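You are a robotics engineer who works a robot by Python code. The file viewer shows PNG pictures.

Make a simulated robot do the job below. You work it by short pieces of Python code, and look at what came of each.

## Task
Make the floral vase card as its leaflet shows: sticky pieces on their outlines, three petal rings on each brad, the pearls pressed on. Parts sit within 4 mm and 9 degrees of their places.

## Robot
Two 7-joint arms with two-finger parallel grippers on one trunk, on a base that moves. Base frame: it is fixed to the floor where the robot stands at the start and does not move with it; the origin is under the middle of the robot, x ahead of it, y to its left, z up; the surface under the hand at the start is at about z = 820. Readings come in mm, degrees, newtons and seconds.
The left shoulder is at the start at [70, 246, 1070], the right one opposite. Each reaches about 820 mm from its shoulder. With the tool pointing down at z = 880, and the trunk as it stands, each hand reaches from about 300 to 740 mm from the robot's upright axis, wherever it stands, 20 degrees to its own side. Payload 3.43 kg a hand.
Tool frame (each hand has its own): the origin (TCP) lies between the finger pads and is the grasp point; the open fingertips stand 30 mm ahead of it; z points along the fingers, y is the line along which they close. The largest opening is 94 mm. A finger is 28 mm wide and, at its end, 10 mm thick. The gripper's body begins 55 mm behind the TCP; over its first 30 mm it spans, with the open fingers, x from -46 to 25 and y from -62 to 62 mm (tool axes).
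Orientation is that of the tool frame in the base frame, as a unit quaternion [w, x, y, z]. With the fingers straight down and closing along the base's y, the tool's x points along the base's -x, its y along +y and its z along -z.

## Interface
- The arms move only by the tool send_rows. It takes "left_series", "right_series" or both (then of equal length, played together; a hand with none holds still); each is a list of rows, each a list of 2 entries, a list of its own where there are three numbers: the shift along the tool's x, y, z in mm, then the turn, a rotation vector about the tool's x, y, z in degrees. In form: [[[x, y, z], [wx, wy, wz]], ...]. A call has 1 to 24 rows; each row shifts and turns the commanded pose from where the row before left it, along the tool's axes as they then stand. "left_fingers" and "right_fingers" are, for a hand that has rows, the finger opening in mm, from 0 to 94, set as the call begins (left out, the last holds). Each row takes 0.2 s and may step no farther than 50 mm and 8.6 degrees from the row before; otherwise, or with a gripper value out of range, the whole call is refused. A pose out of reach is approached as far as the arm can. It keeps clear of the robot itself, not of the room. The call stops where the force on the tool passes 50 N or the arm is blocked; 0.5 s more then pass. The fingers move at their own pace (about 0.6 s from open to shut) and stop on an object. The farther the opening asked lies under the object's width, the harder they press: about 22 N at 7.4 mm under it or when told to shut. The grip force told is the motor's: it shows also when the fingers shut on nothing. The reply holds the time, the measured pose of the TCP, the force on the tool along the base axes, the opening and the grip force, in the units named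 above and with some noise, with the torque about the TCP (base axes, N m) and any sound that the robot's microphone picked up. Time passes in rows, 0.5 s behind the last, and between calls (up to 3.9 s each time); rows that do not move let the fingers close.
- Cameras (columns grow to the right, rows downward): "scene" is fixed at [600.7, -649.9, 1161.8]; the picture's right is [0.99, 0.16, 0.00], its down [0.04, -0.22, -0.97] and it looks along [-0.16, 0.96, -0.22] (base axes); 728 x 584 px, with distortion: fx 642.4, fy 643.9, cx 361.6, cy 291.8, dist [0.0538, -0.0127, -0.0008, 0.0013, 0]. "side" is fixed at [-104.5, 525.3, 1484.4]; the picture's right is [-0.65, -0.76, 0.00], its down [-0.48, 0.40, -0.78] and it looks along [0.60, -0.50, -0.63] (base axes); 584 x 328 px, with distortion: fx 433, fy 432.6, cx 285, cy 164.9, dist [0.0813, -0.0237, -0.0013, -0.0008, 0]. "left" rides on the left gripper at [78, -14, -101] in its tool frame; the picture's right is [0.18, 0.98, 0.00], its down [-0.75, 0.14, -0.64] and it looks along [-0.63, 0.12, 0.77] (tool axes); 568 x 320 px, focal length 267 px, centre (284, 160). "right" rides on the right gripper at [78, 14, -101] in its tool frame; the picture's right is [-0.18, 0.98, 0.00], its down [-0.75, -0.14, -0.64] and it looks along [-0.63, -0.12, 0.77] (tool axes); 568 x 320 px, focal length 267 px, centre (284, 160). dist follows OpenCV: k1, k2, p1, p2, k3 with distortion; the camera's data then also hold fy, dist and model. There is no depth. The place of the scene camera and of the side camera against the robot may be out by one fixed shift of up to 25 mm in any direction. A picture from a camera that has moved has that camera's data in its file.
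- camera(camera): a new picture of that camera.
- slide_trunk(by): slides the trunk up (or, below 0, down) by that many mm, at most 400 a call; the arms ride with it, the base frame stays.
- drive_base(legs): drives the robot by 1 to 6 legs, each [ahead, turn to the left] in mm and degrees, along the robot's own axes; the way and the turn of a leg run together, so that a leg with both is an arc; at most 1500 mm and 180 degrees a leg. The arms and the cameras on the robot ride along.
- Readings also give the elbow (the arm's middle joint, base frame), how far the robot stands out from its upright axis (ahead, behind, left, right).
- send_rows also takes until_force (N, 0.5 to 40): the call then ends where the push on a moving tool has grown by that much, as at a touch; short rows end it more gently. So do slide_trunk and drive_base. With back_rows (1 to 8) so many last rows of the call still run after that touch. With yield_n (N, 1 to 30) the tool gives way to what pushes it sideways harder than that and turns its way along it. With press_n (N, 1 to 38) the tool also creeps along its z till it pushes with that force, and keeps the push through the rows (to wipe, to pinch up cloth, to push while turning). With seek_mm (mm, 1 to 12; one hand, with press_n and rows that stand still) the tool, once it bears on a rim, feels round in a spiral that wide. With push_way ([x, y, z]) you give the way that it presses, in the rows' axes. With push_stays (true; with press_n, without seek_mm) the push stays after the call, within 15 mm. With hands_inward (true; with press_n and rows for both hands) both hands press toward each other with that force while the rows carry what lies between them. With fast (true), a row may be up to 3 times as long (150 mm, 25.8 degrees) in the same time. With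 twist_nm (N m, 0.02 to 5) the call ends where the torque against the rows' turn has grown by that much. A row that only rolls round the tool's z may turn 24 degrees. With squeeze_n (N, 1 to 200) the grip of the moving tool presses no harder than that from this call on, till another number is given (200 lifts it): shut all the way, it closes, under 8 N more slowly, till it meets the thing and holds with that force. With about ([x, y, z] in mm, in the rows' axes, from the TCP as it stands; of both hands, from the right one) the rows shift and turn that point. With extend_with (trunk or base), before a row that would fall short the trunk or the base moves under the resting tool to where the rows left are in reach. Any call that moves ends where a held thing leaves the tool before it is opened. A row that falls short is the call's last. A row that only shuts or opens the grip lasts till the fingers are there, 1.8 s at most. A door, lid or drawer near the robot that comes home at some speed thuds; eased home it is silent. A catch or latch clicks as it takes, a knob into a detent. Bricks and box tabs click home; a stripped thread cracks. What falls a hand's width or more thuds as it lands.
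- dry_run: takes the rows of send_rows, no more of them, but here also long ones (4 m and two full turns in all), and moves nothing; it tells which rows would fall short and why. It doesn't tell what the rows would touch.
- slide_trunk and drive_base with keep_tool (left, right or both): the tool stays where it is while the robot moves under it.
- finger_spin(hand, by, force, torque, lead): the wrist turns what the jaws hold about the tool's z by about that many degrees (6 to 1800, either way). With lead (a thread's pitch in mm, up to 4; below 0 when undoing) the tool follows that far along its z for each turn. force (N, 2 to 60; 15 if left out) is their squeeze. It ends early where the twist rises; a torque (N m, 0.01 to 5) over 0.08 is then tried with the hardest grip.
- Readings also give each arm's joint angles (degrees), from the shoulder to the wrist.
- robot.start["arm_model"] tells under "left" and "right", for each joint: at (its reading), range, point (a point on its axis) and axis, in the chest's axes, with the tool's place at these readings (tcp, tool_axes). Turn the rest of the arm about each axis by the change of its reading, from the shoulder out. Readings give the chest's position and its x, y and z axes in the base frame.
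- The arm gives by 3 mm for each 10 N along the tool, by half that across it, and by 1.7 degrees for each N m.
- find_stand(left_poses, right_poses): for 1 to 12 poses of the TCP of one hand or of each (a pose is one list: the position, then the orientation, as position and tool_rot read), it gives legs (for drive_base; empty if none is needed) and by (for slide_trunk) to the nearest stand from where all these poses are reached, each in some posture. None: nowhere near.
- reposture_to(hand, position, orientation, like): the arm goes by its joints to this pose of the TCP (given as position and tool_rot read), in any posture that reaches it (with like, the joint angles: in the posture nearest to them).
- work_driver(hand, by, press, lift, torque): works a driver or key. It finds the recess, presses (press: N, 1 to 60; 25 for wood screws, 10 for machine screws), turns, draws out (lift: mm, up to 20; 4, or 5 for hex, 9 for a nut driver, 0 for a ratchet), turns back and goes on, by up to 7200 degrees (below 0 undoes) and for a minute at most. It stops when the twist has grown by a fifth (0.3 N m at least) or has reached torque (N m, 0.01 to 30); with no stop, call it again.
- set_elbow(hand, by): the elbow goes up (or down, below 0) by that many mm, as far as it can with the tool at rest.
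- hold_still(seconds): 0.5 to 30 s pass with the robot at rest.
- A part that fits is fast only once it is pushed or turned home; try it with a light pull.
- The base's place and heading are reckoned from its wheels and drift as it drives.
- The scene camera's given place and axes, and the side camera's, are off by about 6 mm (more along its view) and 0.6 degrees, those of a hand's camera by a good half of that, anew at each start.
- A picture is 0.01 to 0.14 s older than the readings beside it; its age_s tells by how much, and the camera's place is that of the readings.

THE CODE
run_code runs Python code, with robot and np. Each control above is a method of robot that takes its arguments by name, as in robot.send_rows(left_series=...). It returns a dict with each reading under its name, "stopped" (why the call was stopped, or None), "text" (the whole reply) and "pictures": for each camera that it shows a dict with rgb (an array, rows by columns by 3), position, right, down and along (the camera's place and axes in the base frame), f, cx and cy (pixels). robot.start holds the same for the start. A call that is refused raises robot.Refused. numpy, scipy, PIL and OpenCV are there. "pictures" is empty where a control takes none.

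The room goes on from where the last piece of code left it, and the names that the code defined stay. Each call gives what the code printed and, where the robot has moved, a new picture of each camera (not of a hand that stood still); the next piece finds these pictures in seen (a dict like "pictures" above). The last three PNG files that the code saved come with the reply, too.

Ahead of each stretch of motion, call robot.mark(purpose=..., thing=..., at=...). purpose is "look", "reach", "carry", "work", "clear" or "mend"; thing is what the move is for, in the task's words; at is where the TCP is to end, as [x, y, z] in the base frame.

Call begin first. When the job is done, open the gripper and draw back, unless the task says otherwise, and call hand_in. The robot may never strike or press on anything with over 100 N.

Request:
begin()

```text
The code runs in /workdir/runs/start0.
t: 0.0
left_position: [390.0, 395.2, 1071.6]
left_tool_rot: [0.0, 0.0, 1.0, 0.0]
left_force: [-0.6, 0.1, 0.6]
left_torque: [-0.01, -0.02, 0.01]
left_gripper_width: 94.0
left_finger_force: 0.0
left_joint angles: [169.6, -16.2, -36.9, 111.4, 44.6, -84.2, -18.2]
left_elbow: [146.5, 182.3, 1344.1]
right_position: [357.5, 14.3, 1166.5]
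right_tool_rot: [0.001, 0.001, 1.0, 0.0]
right_force: [0.3, 0.7, -0.4]
right_torque: [-0.01, -0.02, 0.02]
right_gripper_width: 94.0
right_finger_force: 0.1
right_joint angles: [143.6, 15.6, 80.3, 90.2, 101.2, 118.6, -147.1]
right_elbow: [245.5, -293.6, 1298.4]
trunk travel left (down, up): [-650.0, 190.0]
robot x, y, heading: [-1.3, 1.5, -0.0]
stands out: [443.0, 272.0, 457.0, 361.0]
chest position: [-1.2, -1.4, 1069.9]
chest axes: [[1.0, 0.0, -0.0001], [0.0, 1.0, -0.0001], [0.0001, 0.0001, 1.0]]
at 0 s; pictures: scene, right, left, side
```

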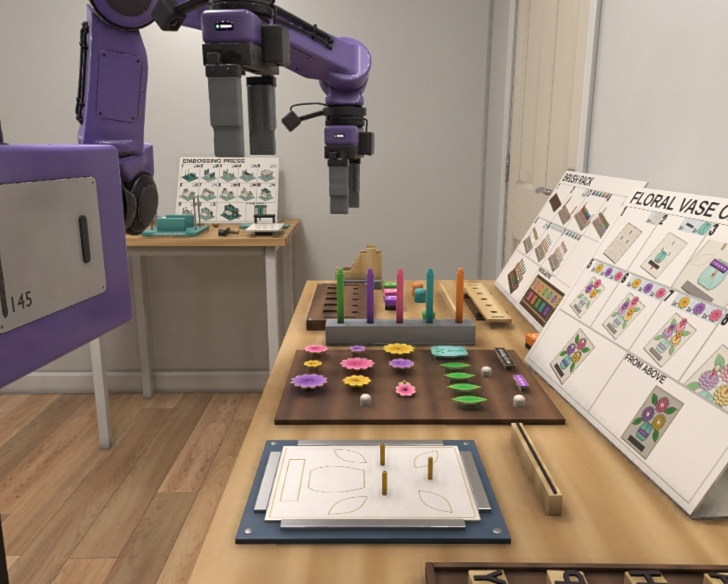

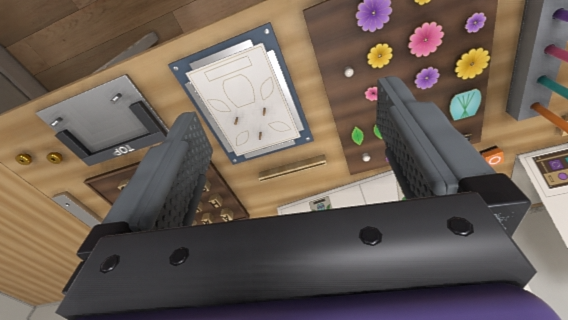

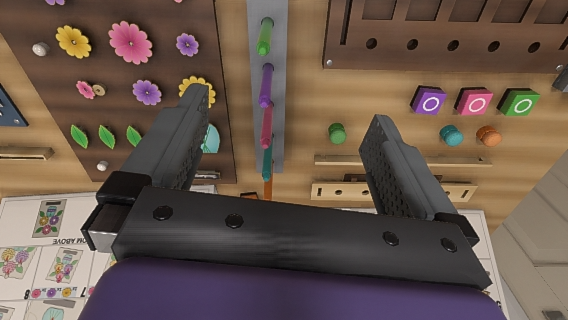

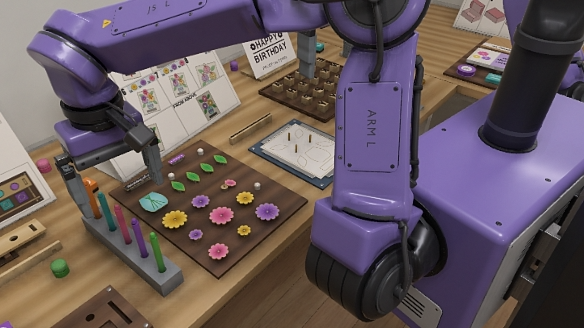

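```python
from PIL import Image
import cv2, os, json
print(robot.start.keys())
P=robot.start['pictures']
for k,v in P.items():
    print(k,{a:(b if a!='rgb' else b.shape) for a,b in v.items()})
print(robot.start['arm_model'])
def crop(im,box,s,name):
    x0,y0,x1,y1=box
    c=cv2.resize(np.ascontiguousarray(im[y0:y1,x0:x1]),None,fx=s,fy=s,interpolation=cv2.INTER_CUBIC)
    Image.fromarray(c).save(name)
crop(P['scene']['rgb'],(500,160,728,520),4,'a.png')
crop(P['scene']['rgb'],(230,320,580,560),4,'b.png')
crop(P['side']['rgb'],(80,40,350,290),4,'c.png')
```

```text
dict_keys(['stopped', 'text', 't', 'left_position', 'left_tool_rot', 'left_force', 'left_torque', 'left_gripper_width', 'left_finger_force', 'left_joint angles', 'left_elbow', 'right_position', 'right_tool_rot', 'right_force', 'right_torque', 'right_gripper_width', 'right_finger_force', 'right_joint angles', 'right_elbow', 'trunk travel left (down, up)', 'robot x, y, heading', 'stands out', 'chest position', 'chest axes', 'pictures', 'arm_model'])
scene {'position': array([ 600.7, -649.9, 1161.8]), 'right': array([0.9868, 0.1618, 0.    ]), 'down': array([ 0.0363, -0.2217, -0.9744]), 'along': array([-0.1576,  0.9616, -0.2246]), 'f': 642.4, 'cx': 361.6, 'cy': 291.8, 'fy': 643.9, 'dist': array([ 0.0538, -0.0127, -0.0008,  0.0013,  0.    ]), 'model': 'radial', 'age_s': 0.095, 'rgb': (584, 728, 3)}
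right {'position': array([ 280.7,   28.5, 1268.4]), 'right': array([1.861e-01, 9.826e-01, 4.000e-04]), 'down': array([ 0.7532, -0.1429,  0.6421]), 'along': array([ 0.631 , -0.1192, -0.7666]), 'f': 267.2, 'cx': 284.0, 'cy': 160.0, 'age_s': 0.032, 'rgb': (320, 568, 3)}
left {'position': array([ 314.4,  380.8, 1171. ]), 'right': array([-0.1849,  0.9828, -0.001 ]), 'down': array([0.7539, 0.1425, 0.6413]), 'along': array([ 0.6305,  0.1178, -0.7672]), 'f': 267.2, 'cx': 284.0, 'cy': 160.0, 'age_s': 0.041, 'rgb': (320, 568, 3)}
side {'position': array([-104.5,  525.3, 1484.4]), 'right': array([-0.6461, -0.7632,  0.    ]), 'down': array([-0.4771,  0.4039, -0.7806]), 'along': array([ 0.5957, -0.5043, -0.6251]), 'f': 433.0, 'cx': 285.0, 'cy': 164.9, 'fy': 432.6, 'dist': array([ 0.0813, -0.0237, -0.0013, -0.0008,  0.    ]), 'model': 'radial', 'age_s': 0.072, 'rgb': (328, 584, 3)}
{'left': {'at': [169.6, -16.17, -36.94, 111.42, 44.59, -84.18, -18.23], 'range': [[-66.0, 170.0], [-23.0, 147.0], [-147.0, 147.0], [2.0, 144.0], [-164.0, 164.0], [-164.0, 164.0], [-172.0, 172.0]], 'point': [[69.9, 177.0, 0.1], [69.9, 246.2, 0.1], [84.9, 222.0, 82.1], [144.3, 182.7, 274.2], [232.5, 249.6, 265.6], [390.9, 395.0, 191.5], [390.9, 395.0, 136.5]], 'axis': [[0.0, -1.0, -0.0001], [-0.9836, 0.0, 0.1804], [-0.1733, 0.2785, -0.9447], [-0.551, 0.7676, 0.3274], [-0.6966, -0.6391, 0.326], [0.2707, -0.8224, 0.5003], [-0.0004, 0.0001, 1.0]], 'slides': [False, False, False, False, False, False, False], 'tcp': [391.0, 395.0, 1.5], 'tool_axes': [[-1.0, 0.0, -0.0004], [0.0, 1.0, -0.0001], [0.0004, -0.0001, -1.0]]}, 'right': {'at': [143.64, 15.6, 80.25, 90.21, 101.15, 118.65, -147.11], 'range': [[-66.0, 170.0], [-23.0, 147.0], [-147.0, 147.0], [2.0, 144.0], [-164.0, 164.0], [-164.0, 164.0], [-172.0, 172.0]], 'point':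 [[69.9, -177.2, 0.1], [69.9, -246.4, 0.1], [119.5, -269.7, 67.4], [243.9, -296.1, 228.0], [292.1, -202.3, 262.8], [358.3, 13.8, 287.9], [358.4, 13.9, 232.9]], 'axis': [[0.0, -1.0, -0.0001], [0.8054, 0.0, -0.5928], [0.5709, -0.269, 0.7757], [-0.7667, 0.163, 0.6209], [0.2914, 0.9502, 0.1104], [-0.4686, 0.7282, -0.5001], [0.0011, 0.0008, -1.0]], 'slides': [False, False, False, False, False, False, False], 'tcp': [358.6, 14.0, 97.9], 'tool_axes': [[-1.0, 0.0014, -0.0011], [0.0014, 1.0, 0.0008], [0.0011, 0.0008, -1.0]]}}
at 0 s; pictures: a.png, b.png, c.png
```

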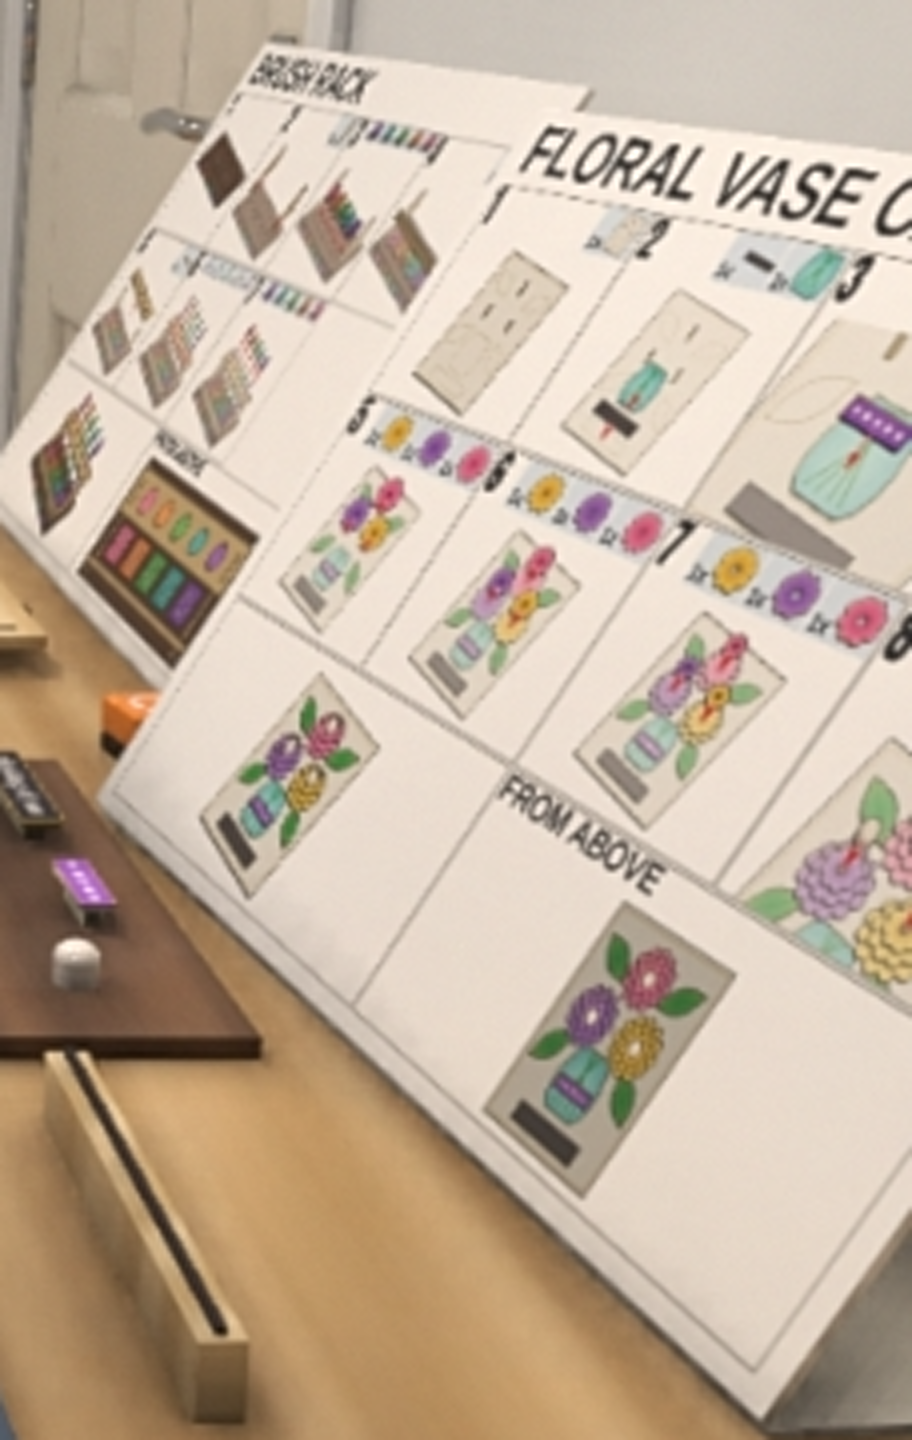

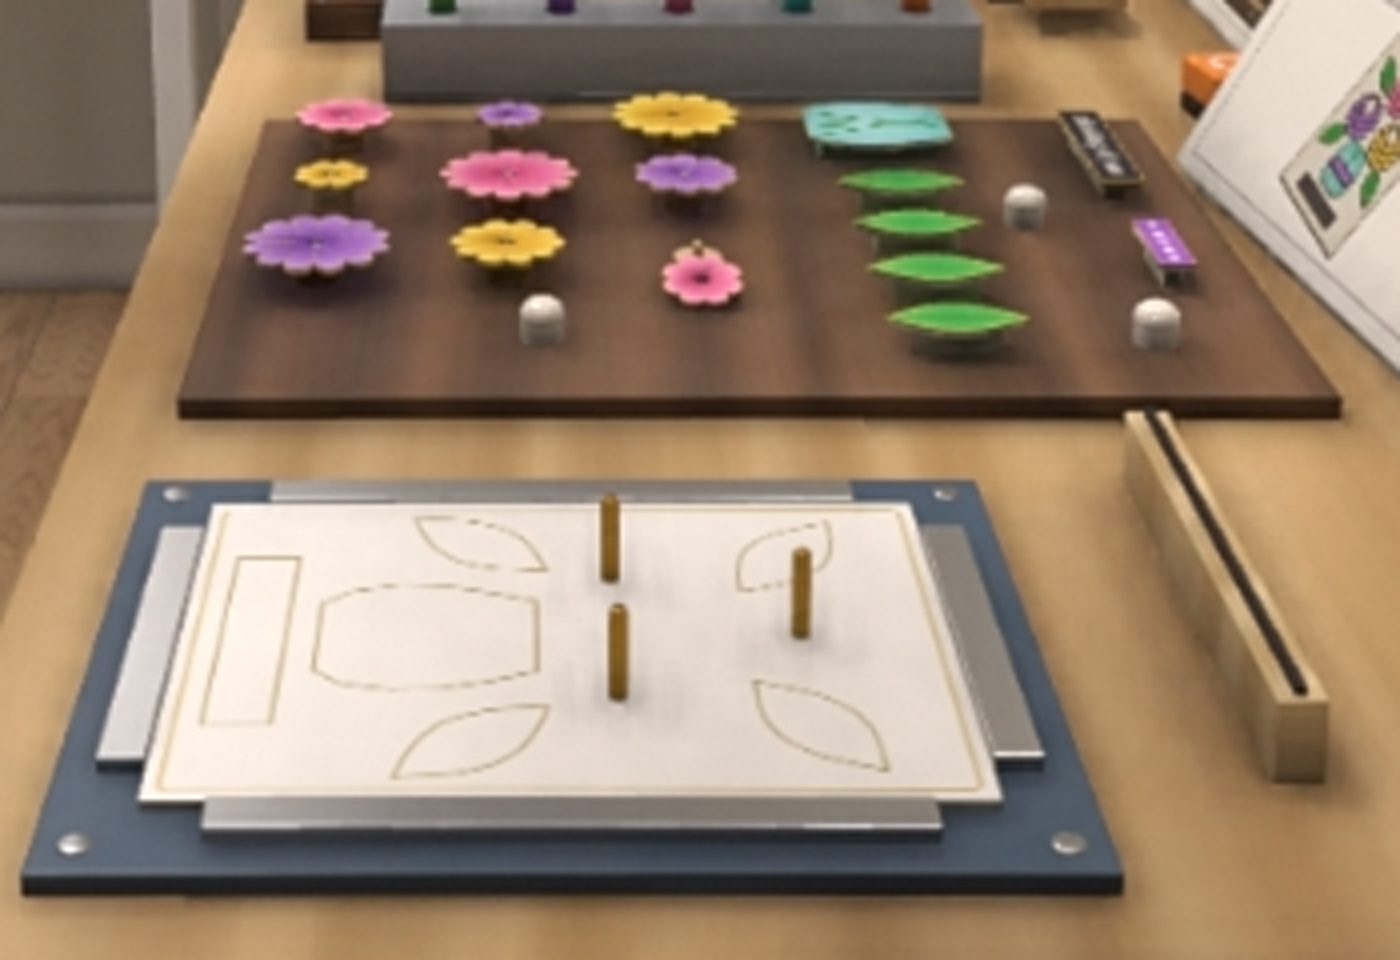

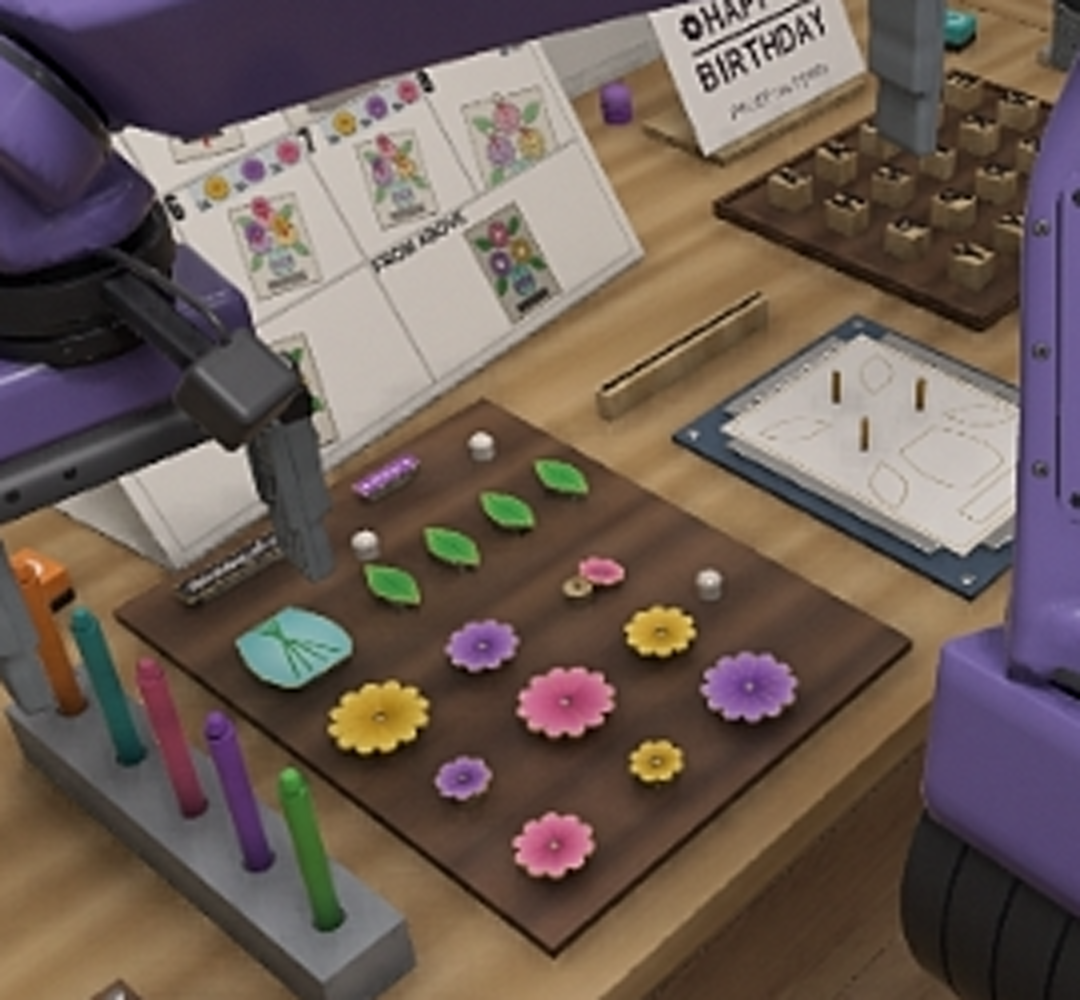

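```python
from scipy.spatial.transform import Rotation as Rot
def cam(name,n=1):
    ims=[]
    for i in range(n):
        r=robot.camera(camera=name)
        p=r['pictures'][name]
        ims.append(p['rgb'].astype(np.float32))
    p=dict(p); p['rgb']=np.clip(np.mean(ims,0)+.5,0,255).astype(np.uint8); p['r']={k:v for k,v in r.items() if k!='pictures'}
    return p
def Kof(p): return np.array([[p['f'],0,p['cx']],[0,p.get('fy',p['f']),p['cy']],[0,0,1.]])
def Rof(p):
    R=np.array([p['right'],p['down'],p['along']],float)
    u,s,vt=np.linalg.svd(R); return u@vt
def proj(p,X):
    X=np.atleast_2d(np.array(X,float)); c=(X-p['position'])@Rof(p).T
    x=c[:,0]/c[:,2]; y=c[:,1]/c[:,2]
    if 'dist' in p:
        k1,k2,p1,p2,k3=p['dist']; r2=x*x+y*y; f=1+k1*r2+k2*r2**2+k3*r2**3
        x,y=x*f+2*p1*x*y+p2*(r2+2*x*x), y*f+p1*(r2+2*y*y)+2*p2*x*y
    return np.stack([x*p['f']+p['cx'],y*p.get('fy',p['f'])+p['cy']],1)
def ray(p,uv):
    uv=np.atleast_2d(np.array(uv,float))
    n=cv2.undistortPoints(uv.reshape(-1,1,2),Kof(p),np.array(p.get('dist',np.zeros(5)),float)).reshape(-1,2)
    d=np.c_[n,np.ones(len(n))]@Rof(p)
    return d/np.linalg.norm(d,axis=1)[:,None]
def onz(p,uv,z):
    d=ray(p,uv); t=(z-p['position'][2])/d[:,2]
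    return p['position']+d*t[:,None]
def tri(obs):
    A=np.zeros((3,3)); b=np.zeros(3)
    for p,uv in obs:
        d=ray(p,uv)[0]; M=np.eye(3)-np.outer(d,d); A+=M; b+=M@p['position']
    X=np.linalg.solve(A,b)
    return X,[np.round(proj(p,X)[0]-uv,1) for p,uv in obs]
def ortho(p,x0,x1,y0,y1,z,s):
    # up = +x, left = +y
    H=int((x1-x0)*s); W=int((y1-y0)*s)
    xs=x1-np.arange(H)/s; ys=y1-np.arange(W)/s
    X,Y=np.meshgrid(xs,ys,indexing='ij')
    uv=proj(p,np.stack([X.ravel(),Y.ravel(),np.full(X.size,z)],1)).astype(np.float32)
    return cv2.remap(p['rgb'],uv[:,0].reshape(H,W),uv[:,1].reshape(H,W),cv2.INTER_CUBIC)
def save(im,n): Image.fromarray(im).save(n)
S0=cam('scene',12); D0=cam('side',12); L0=cam('left',12); R0=cam('right',12)
print(S0['r'].keys(), S0['r'].get('t'))
print(R0['position'],L0['position'])
crop(R0['rgb'],(150,0,520,220),4,'a.png')
crop(L0['rgb'],(0,0,290,320),4,'b.png')
crop(S0['rgb'],(370,330,550,420),8,'c.png')
```

```text
dict_keys(['stopped', 'text', 'taken']) None
[ 280.7   28.5 1268.4] [ 314.4  380.8 1171. ]
at 0 s; pictures: a.png, b.png, c.png
```

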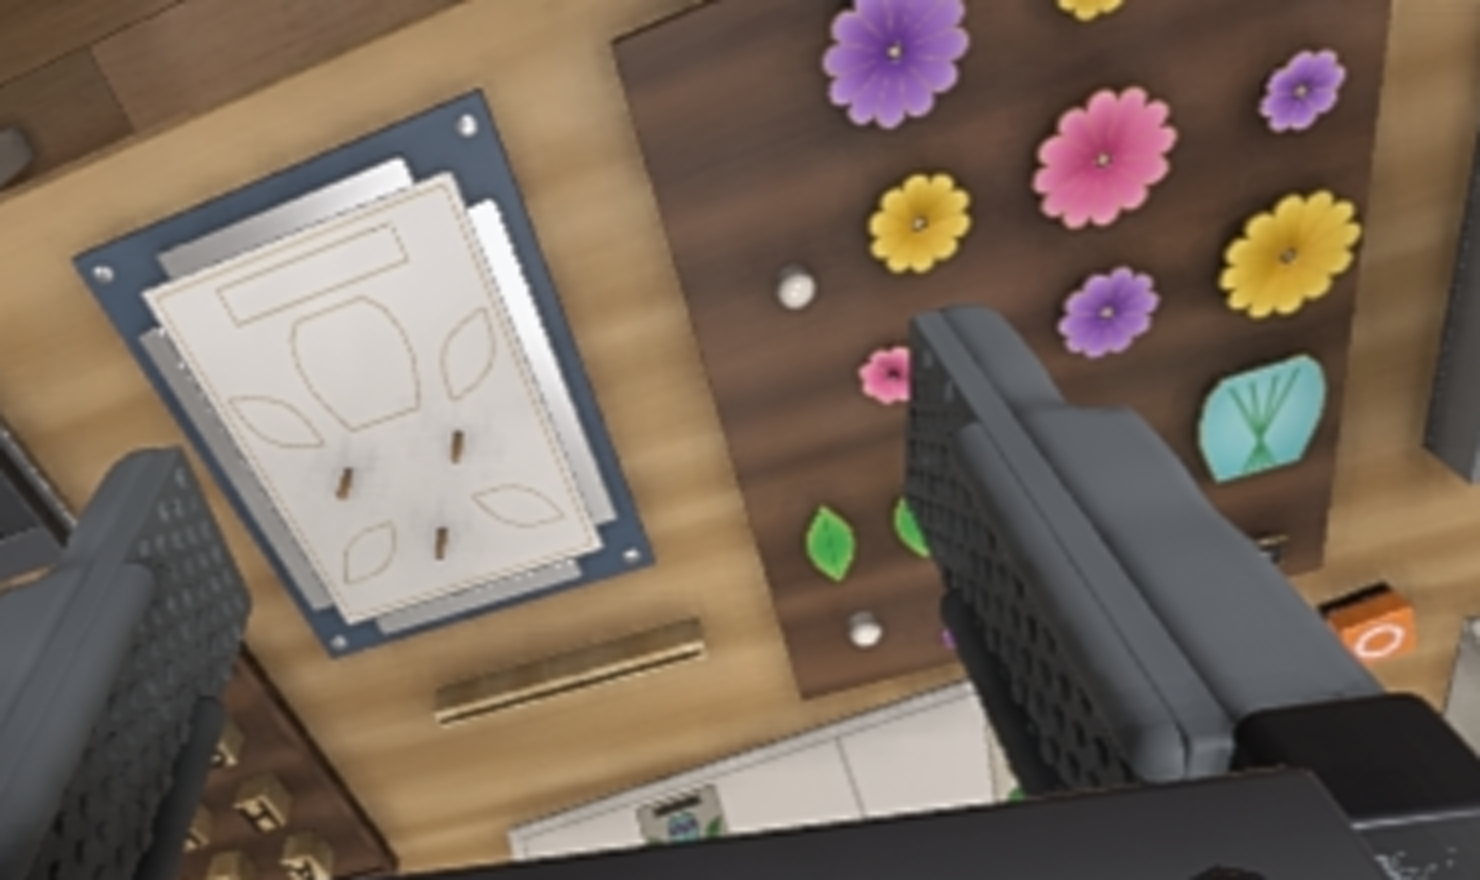

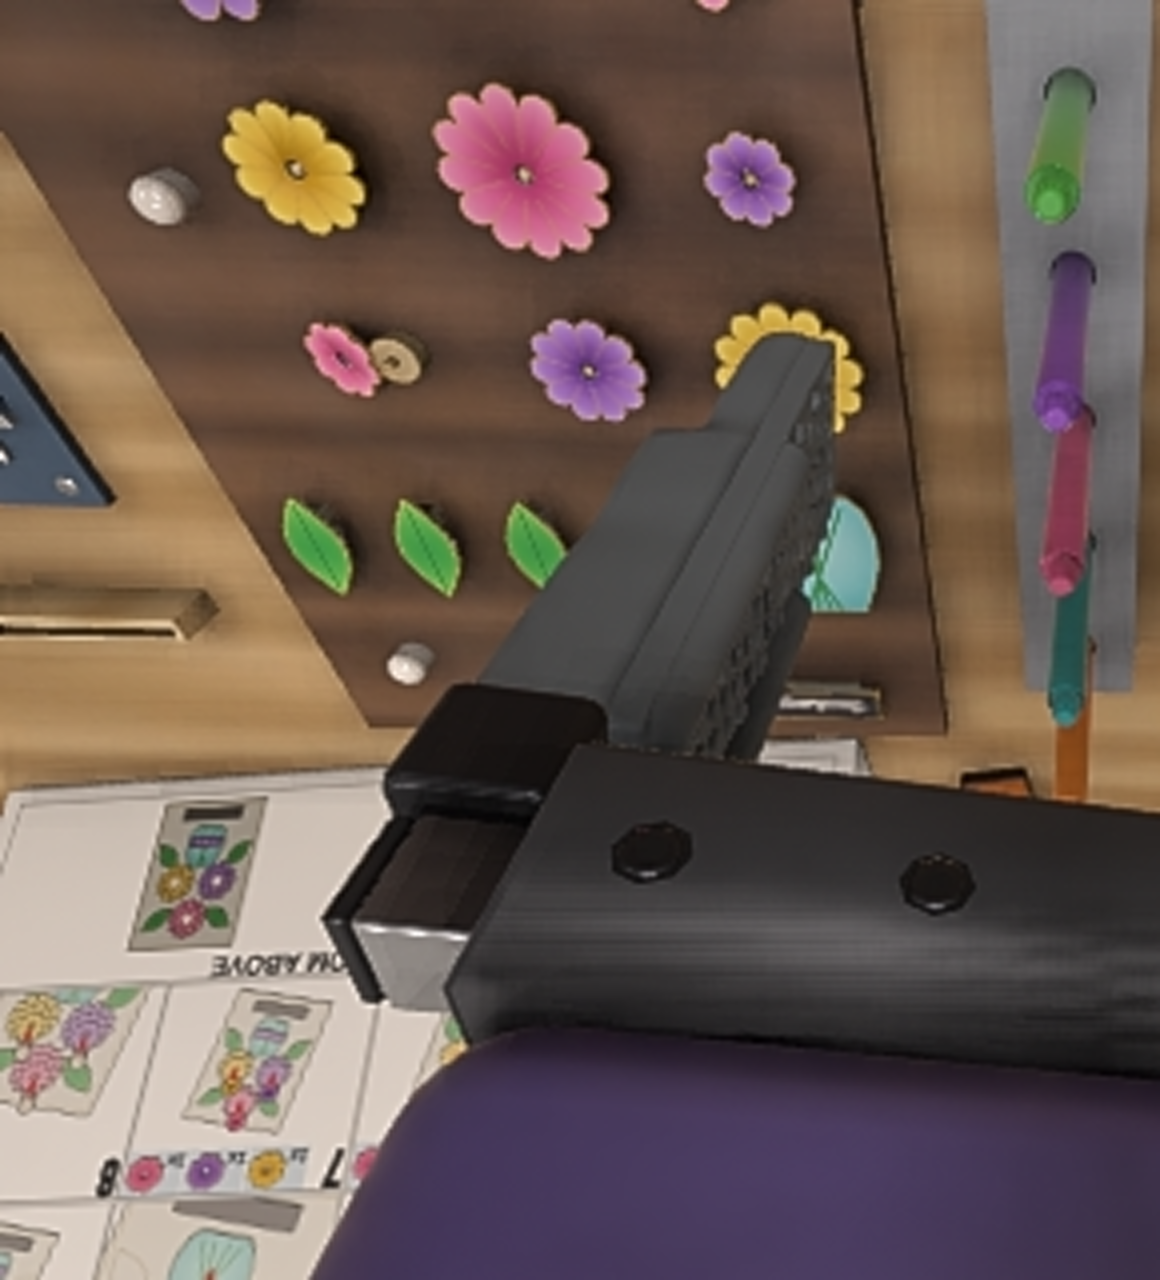

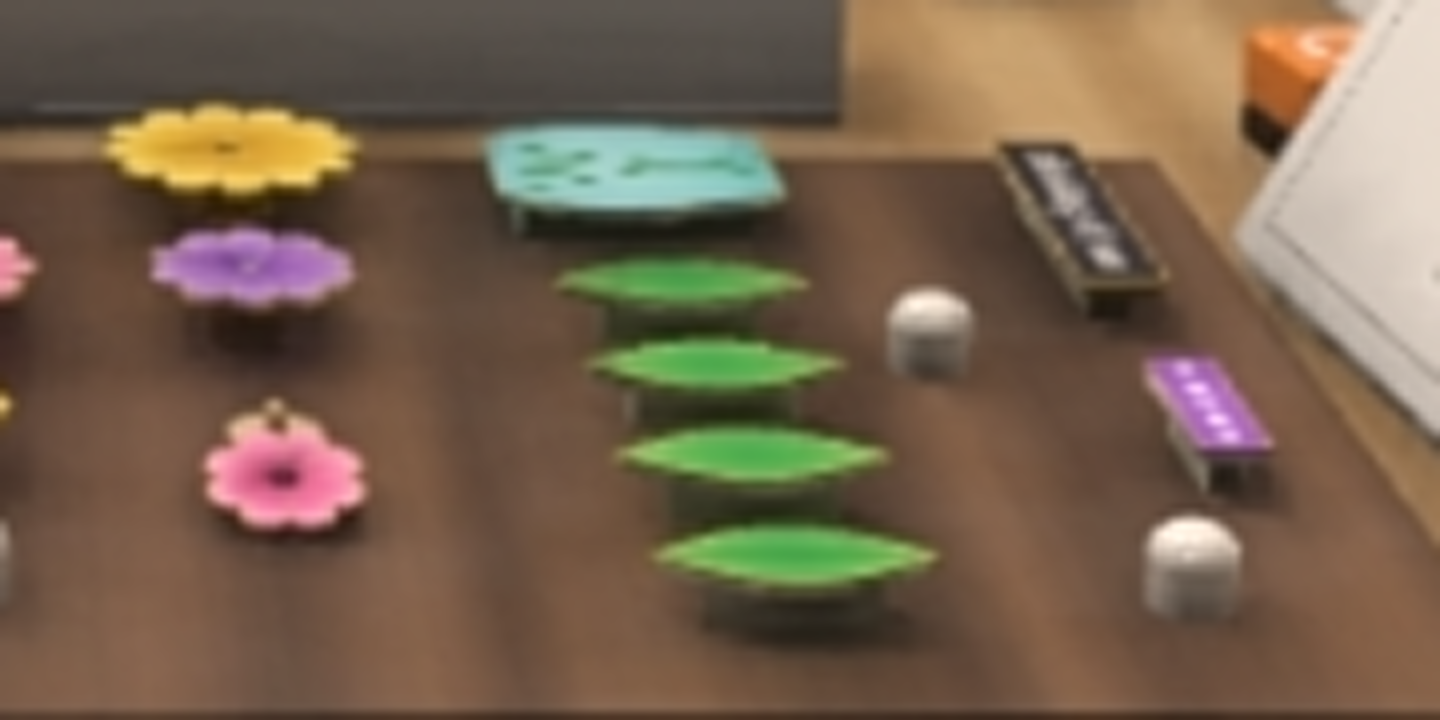

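```python
def c2(box,s,pt): return (box[0]+(pt[0]+.5)/s-.5, box[1]+(pt[1]+.5)/s-.5)
# leaflet plane from scene: three corners
bx=(500,160)
BL=c2(bx,4,(100,802)); BR=c2(bx,4,(765,1428)); TL=c2(bx,4,(540,100))
Xbl=onz(S0,BL,822)[0]; Xbr=onz(S0,BR,822)[0]
print(Xbl,Xbr)
e=(Xbr-Xbl); W=np.linalg.norm(e); e/=W
d=ray(S0,TL)[0]; t=((Xbl-S0['position'])@e)/(d@e); Xtl=S0['position']+t*d
print(Xtl,W)
u=Xtl-Xbl; Hh=np.linalg.norm(u); u/=Hh
def rect(p,o,e,u,a0,a1,b0,b1,s):
    A,B=np.meshgrid(np.arange(a0,a1,1/s),np.arange(b1,b0,-1/s))
    X=o+A[...,None]*e+B[...,None]*u
    uv=proj(p,X.reshape(-1,3)).astype(np.float32)
    return cv2.remap(p['rgb'],uv[:,0].reshape(A.shape),uv[:,1].reshape(A.shape),cv2.INTER_CUBIC)
save(rect(S0,Xbl,e,u,-10,W+10,-10,Hh+10,3.5),'a.png')
crop(D0['rgb'],(90,0,260,150),7,'b.png')
save(np.hstack([ortho(S0,330,720,-180,380,830,1.6)]),'c.png')
```

```text
[699.67418213 365.4781393  822.        ] [813.98714144 -61.99279451 822.        ]
[ 848.85942619  405.37279735 1097.95655171] 442.4916405054013
at 0 s; pictures: a.png, b.png, c.png
```

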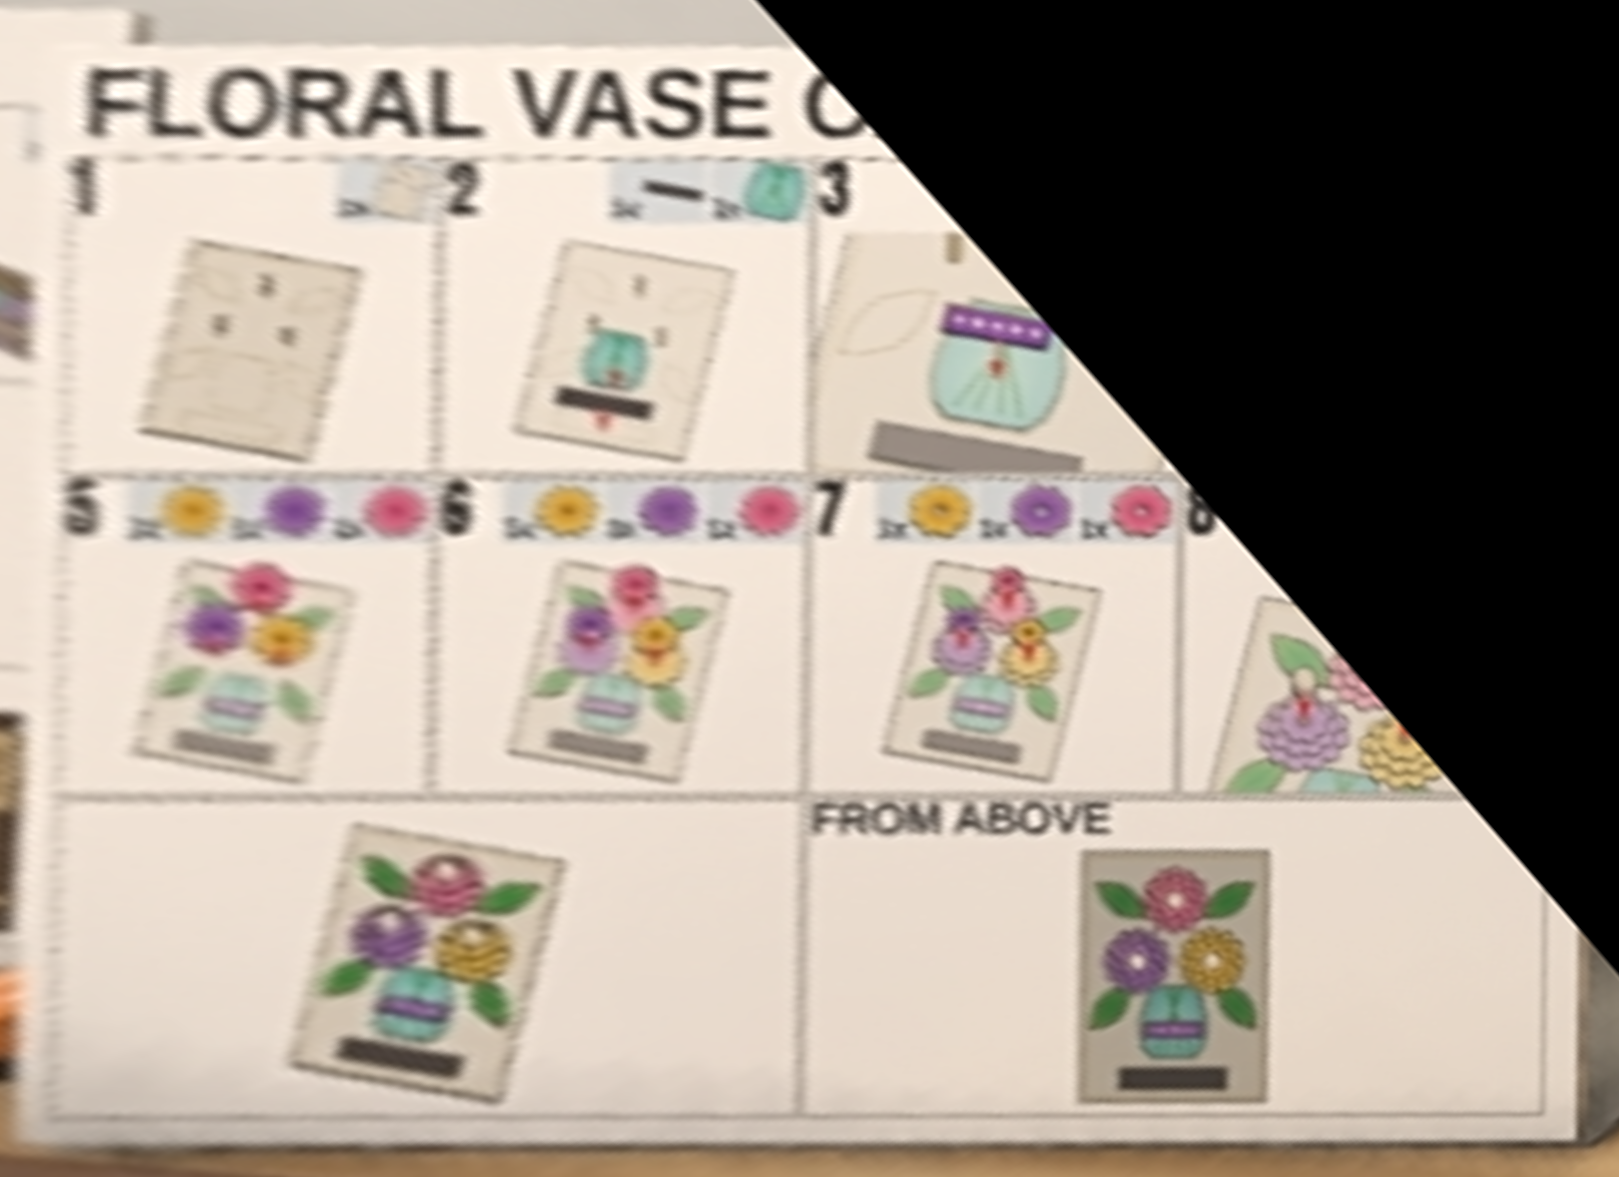

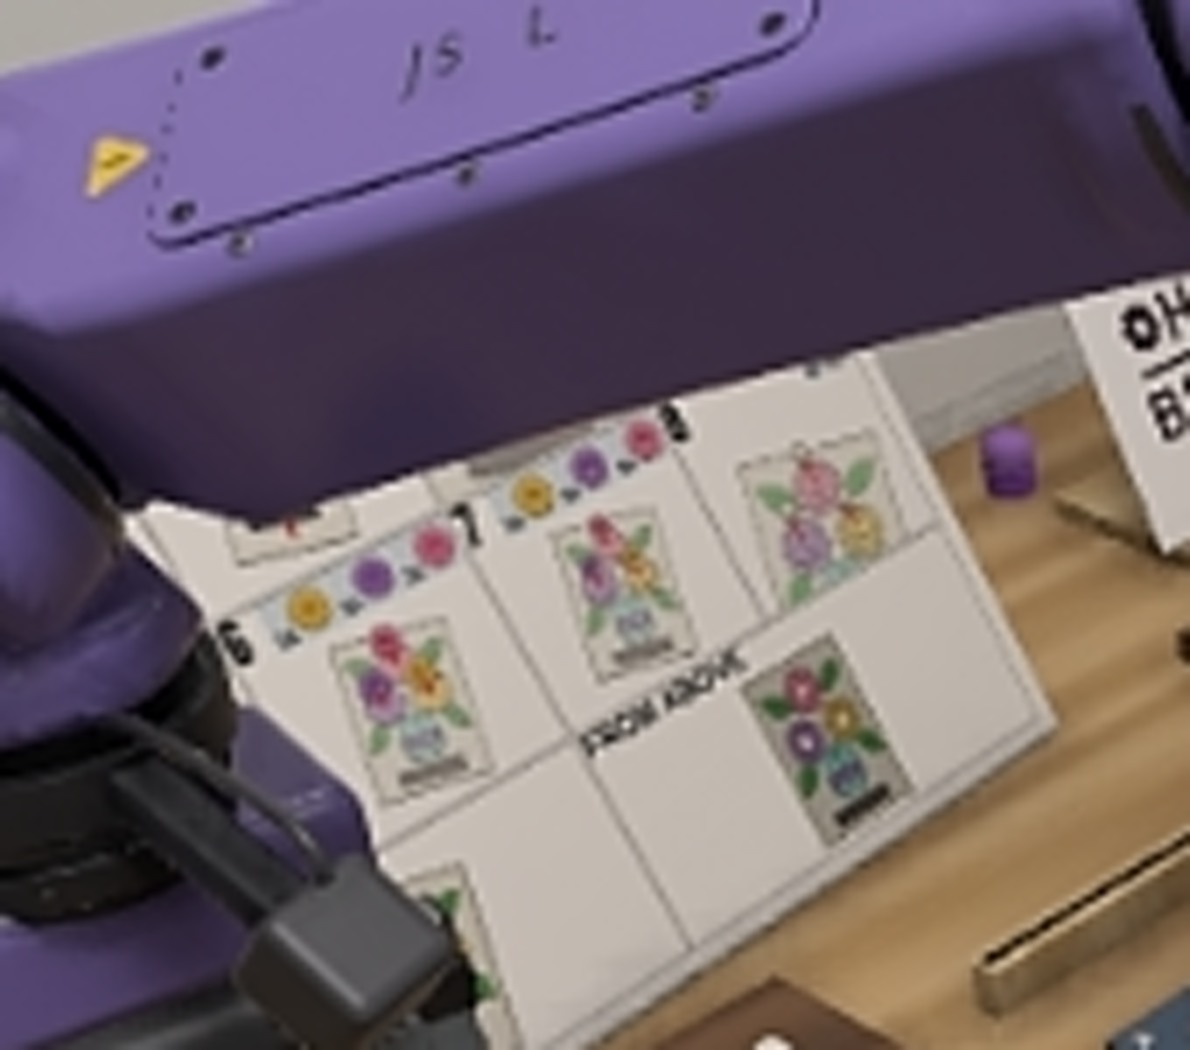

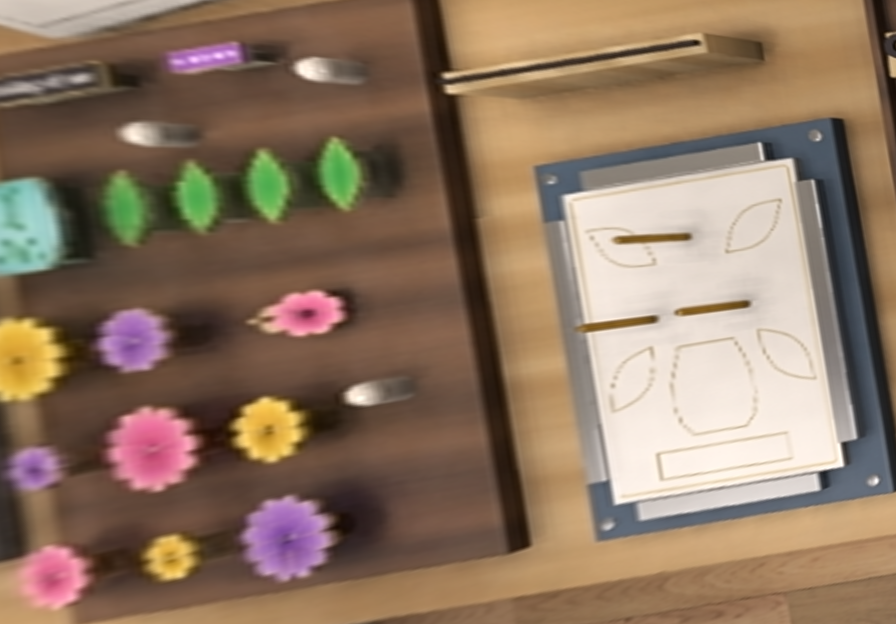

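```python
def gcrop(im,box,s,name=None,step=10,pts=None,gamma=1.0):
    x0,y0,x1,y1=box
    src=np.ascontiguousarray(im[y0:y1,x0:x1])
    if gamma!=1: src=(255*(src/255.)**gamma).astype(np.uint8)
    c=cv2.resize(src,None,fx=s,fy=s,interpolation=cv2.INTER_CUBIC)
    if step:
        for x in range((x0//step+1)*step,x1,step):
            X=int((x-x0+.5)*s-.5); cv2.line(c,(X,0),(X,8),(255,0,0),1); cv2.putText(c,str(x),(X-12,20),0,.38,(255,0,0),1)
        for y in range((y0//step+1)*step,y1,step):
            Y=int((y-y0+.5)*s-.5); cv2.line(c,(0,Y),(8,Y),(255,0,0),1); cv2.putText(c,str(y),(10,Y+4),0,.38,(255,0,0),1)
    if pts is not None:
        for q in np.atleast_2d(pts):
            X=int(round((q[0]-x0+.5)*s-.5));Y=int(round((q[1]-y0+.5)*s-.5))
            cv2.circle(c,(X,Y),1,(0,0,255),-1)
    if name: save(c,name)
    return c
gcrop(D0['rgb'],(100,130,320,285),7,'a.png',gamma=.8)
gcrop(S0['rgb'],(280,335,430,415),10,'b.png',gamma=.6)
gcrop(S0['rgb'],(420,335,550,415),11,'c.png',gamma=.6)
```

```text
at 0 s; pictures: a.png, b.png, c.png
```

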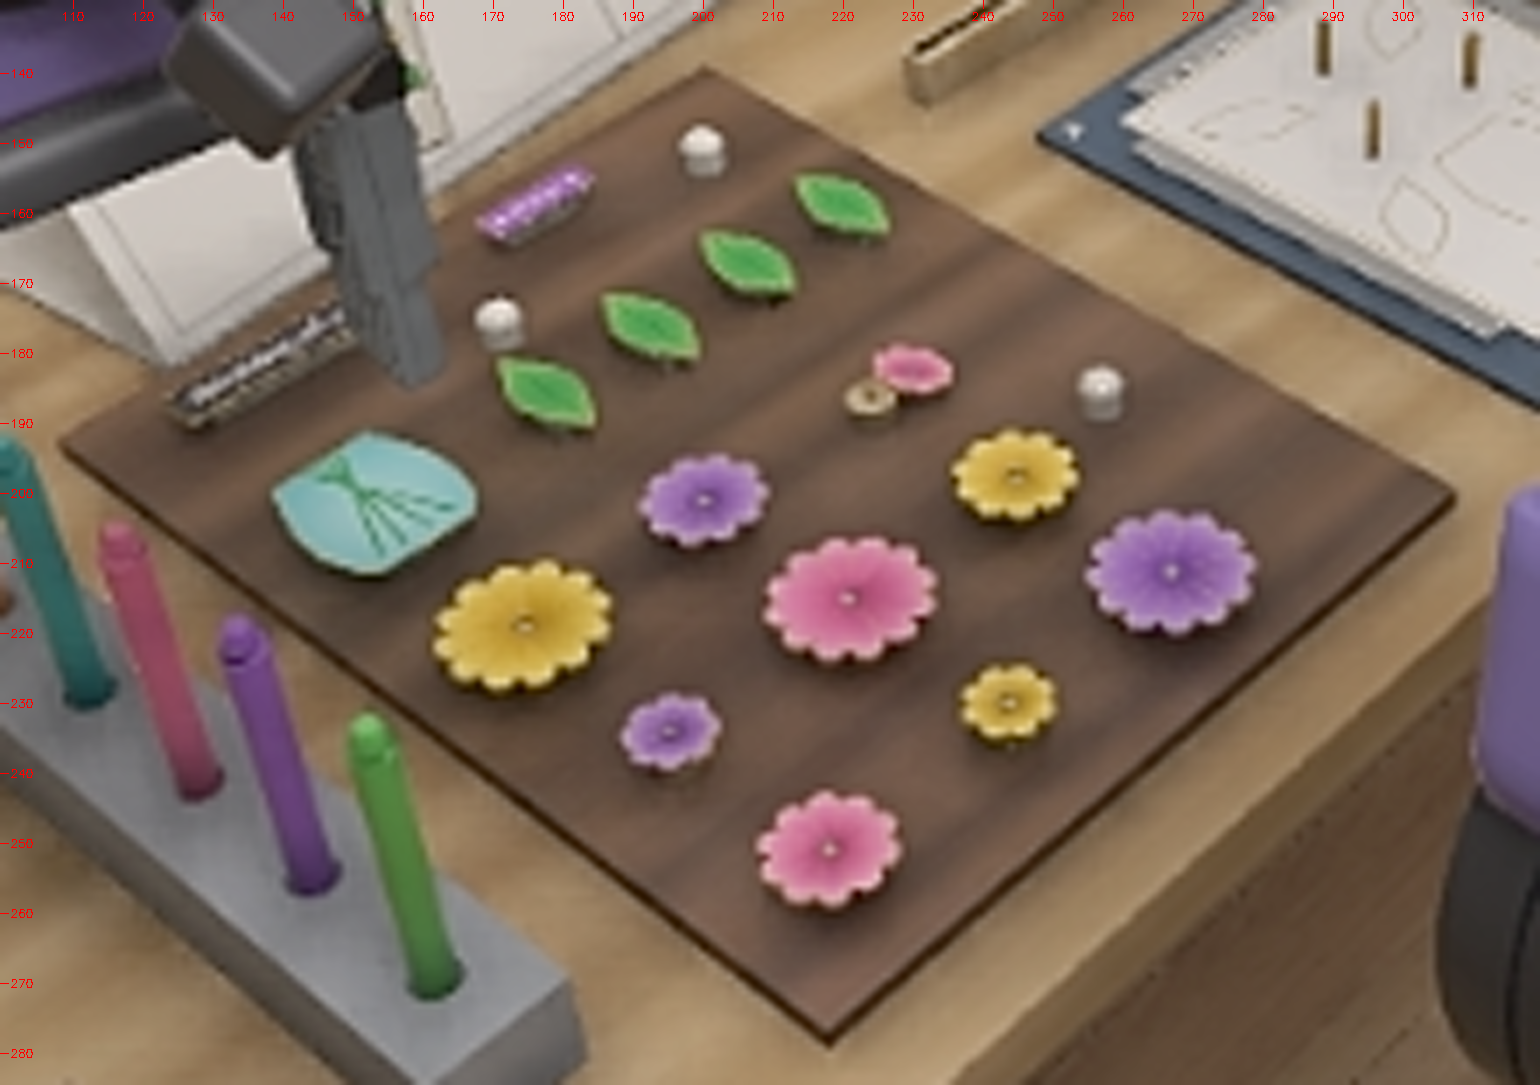

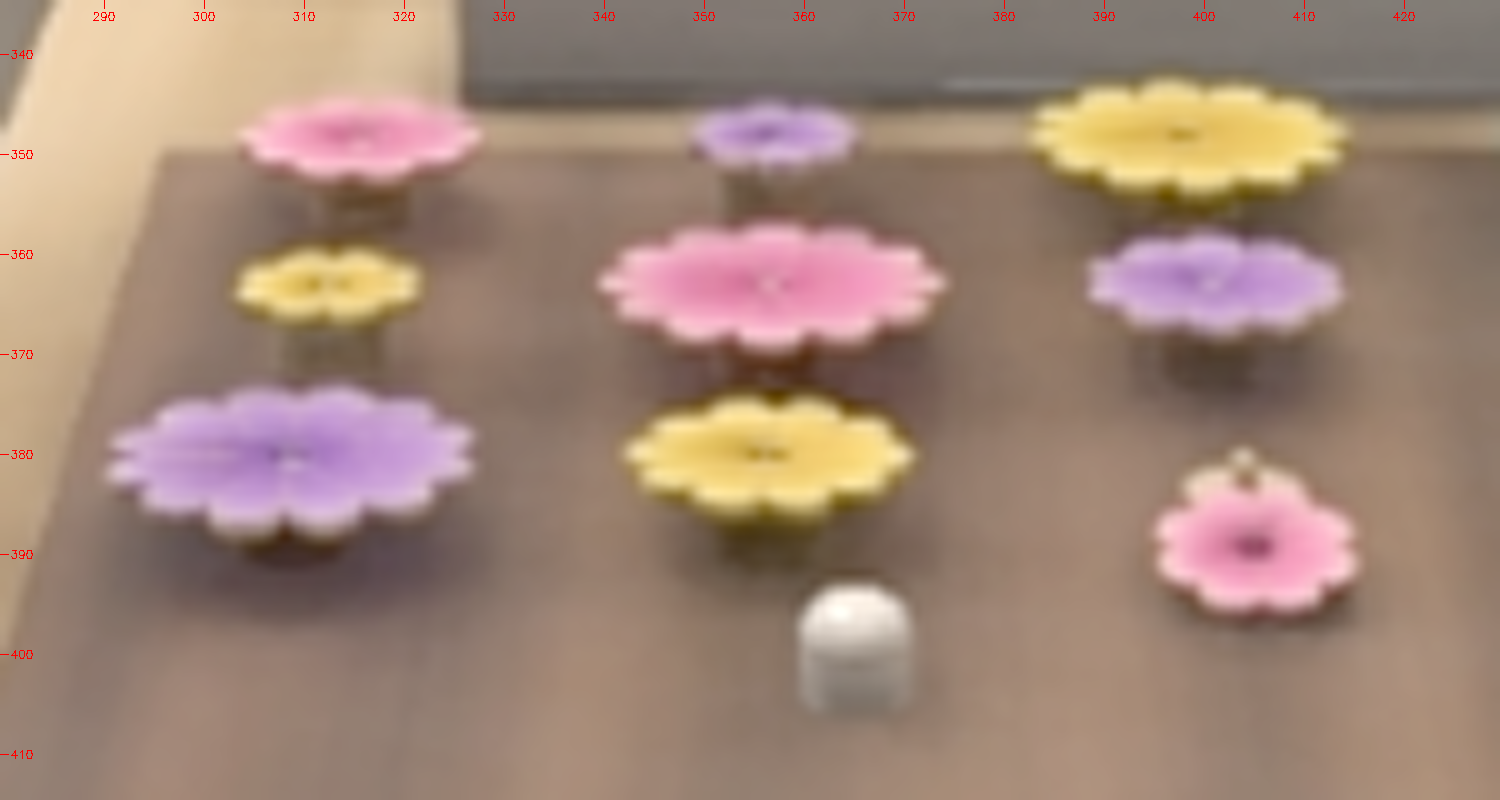

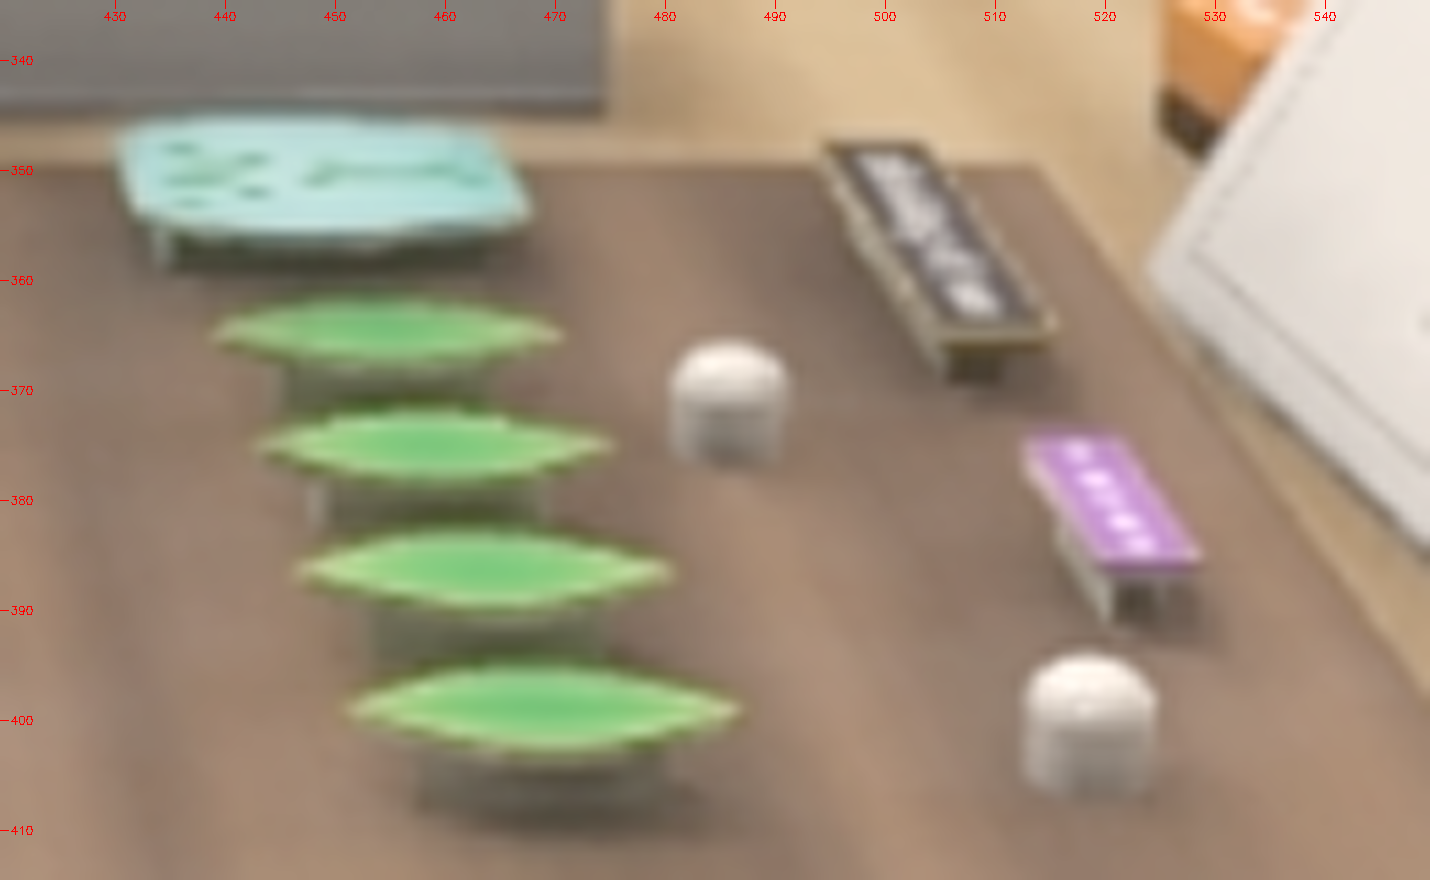

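```python
gcrop(S0['rgb'],(230,410,400,550),9,'a.png')
gcrop(S0['rgb'],(400,410,570,550),9,'b.png')
gcrop(R0['rgb'],(160,5,330,175),8,'c.png')
```

```text
at 0 s; pictures: a.png, b.png, c.png
```

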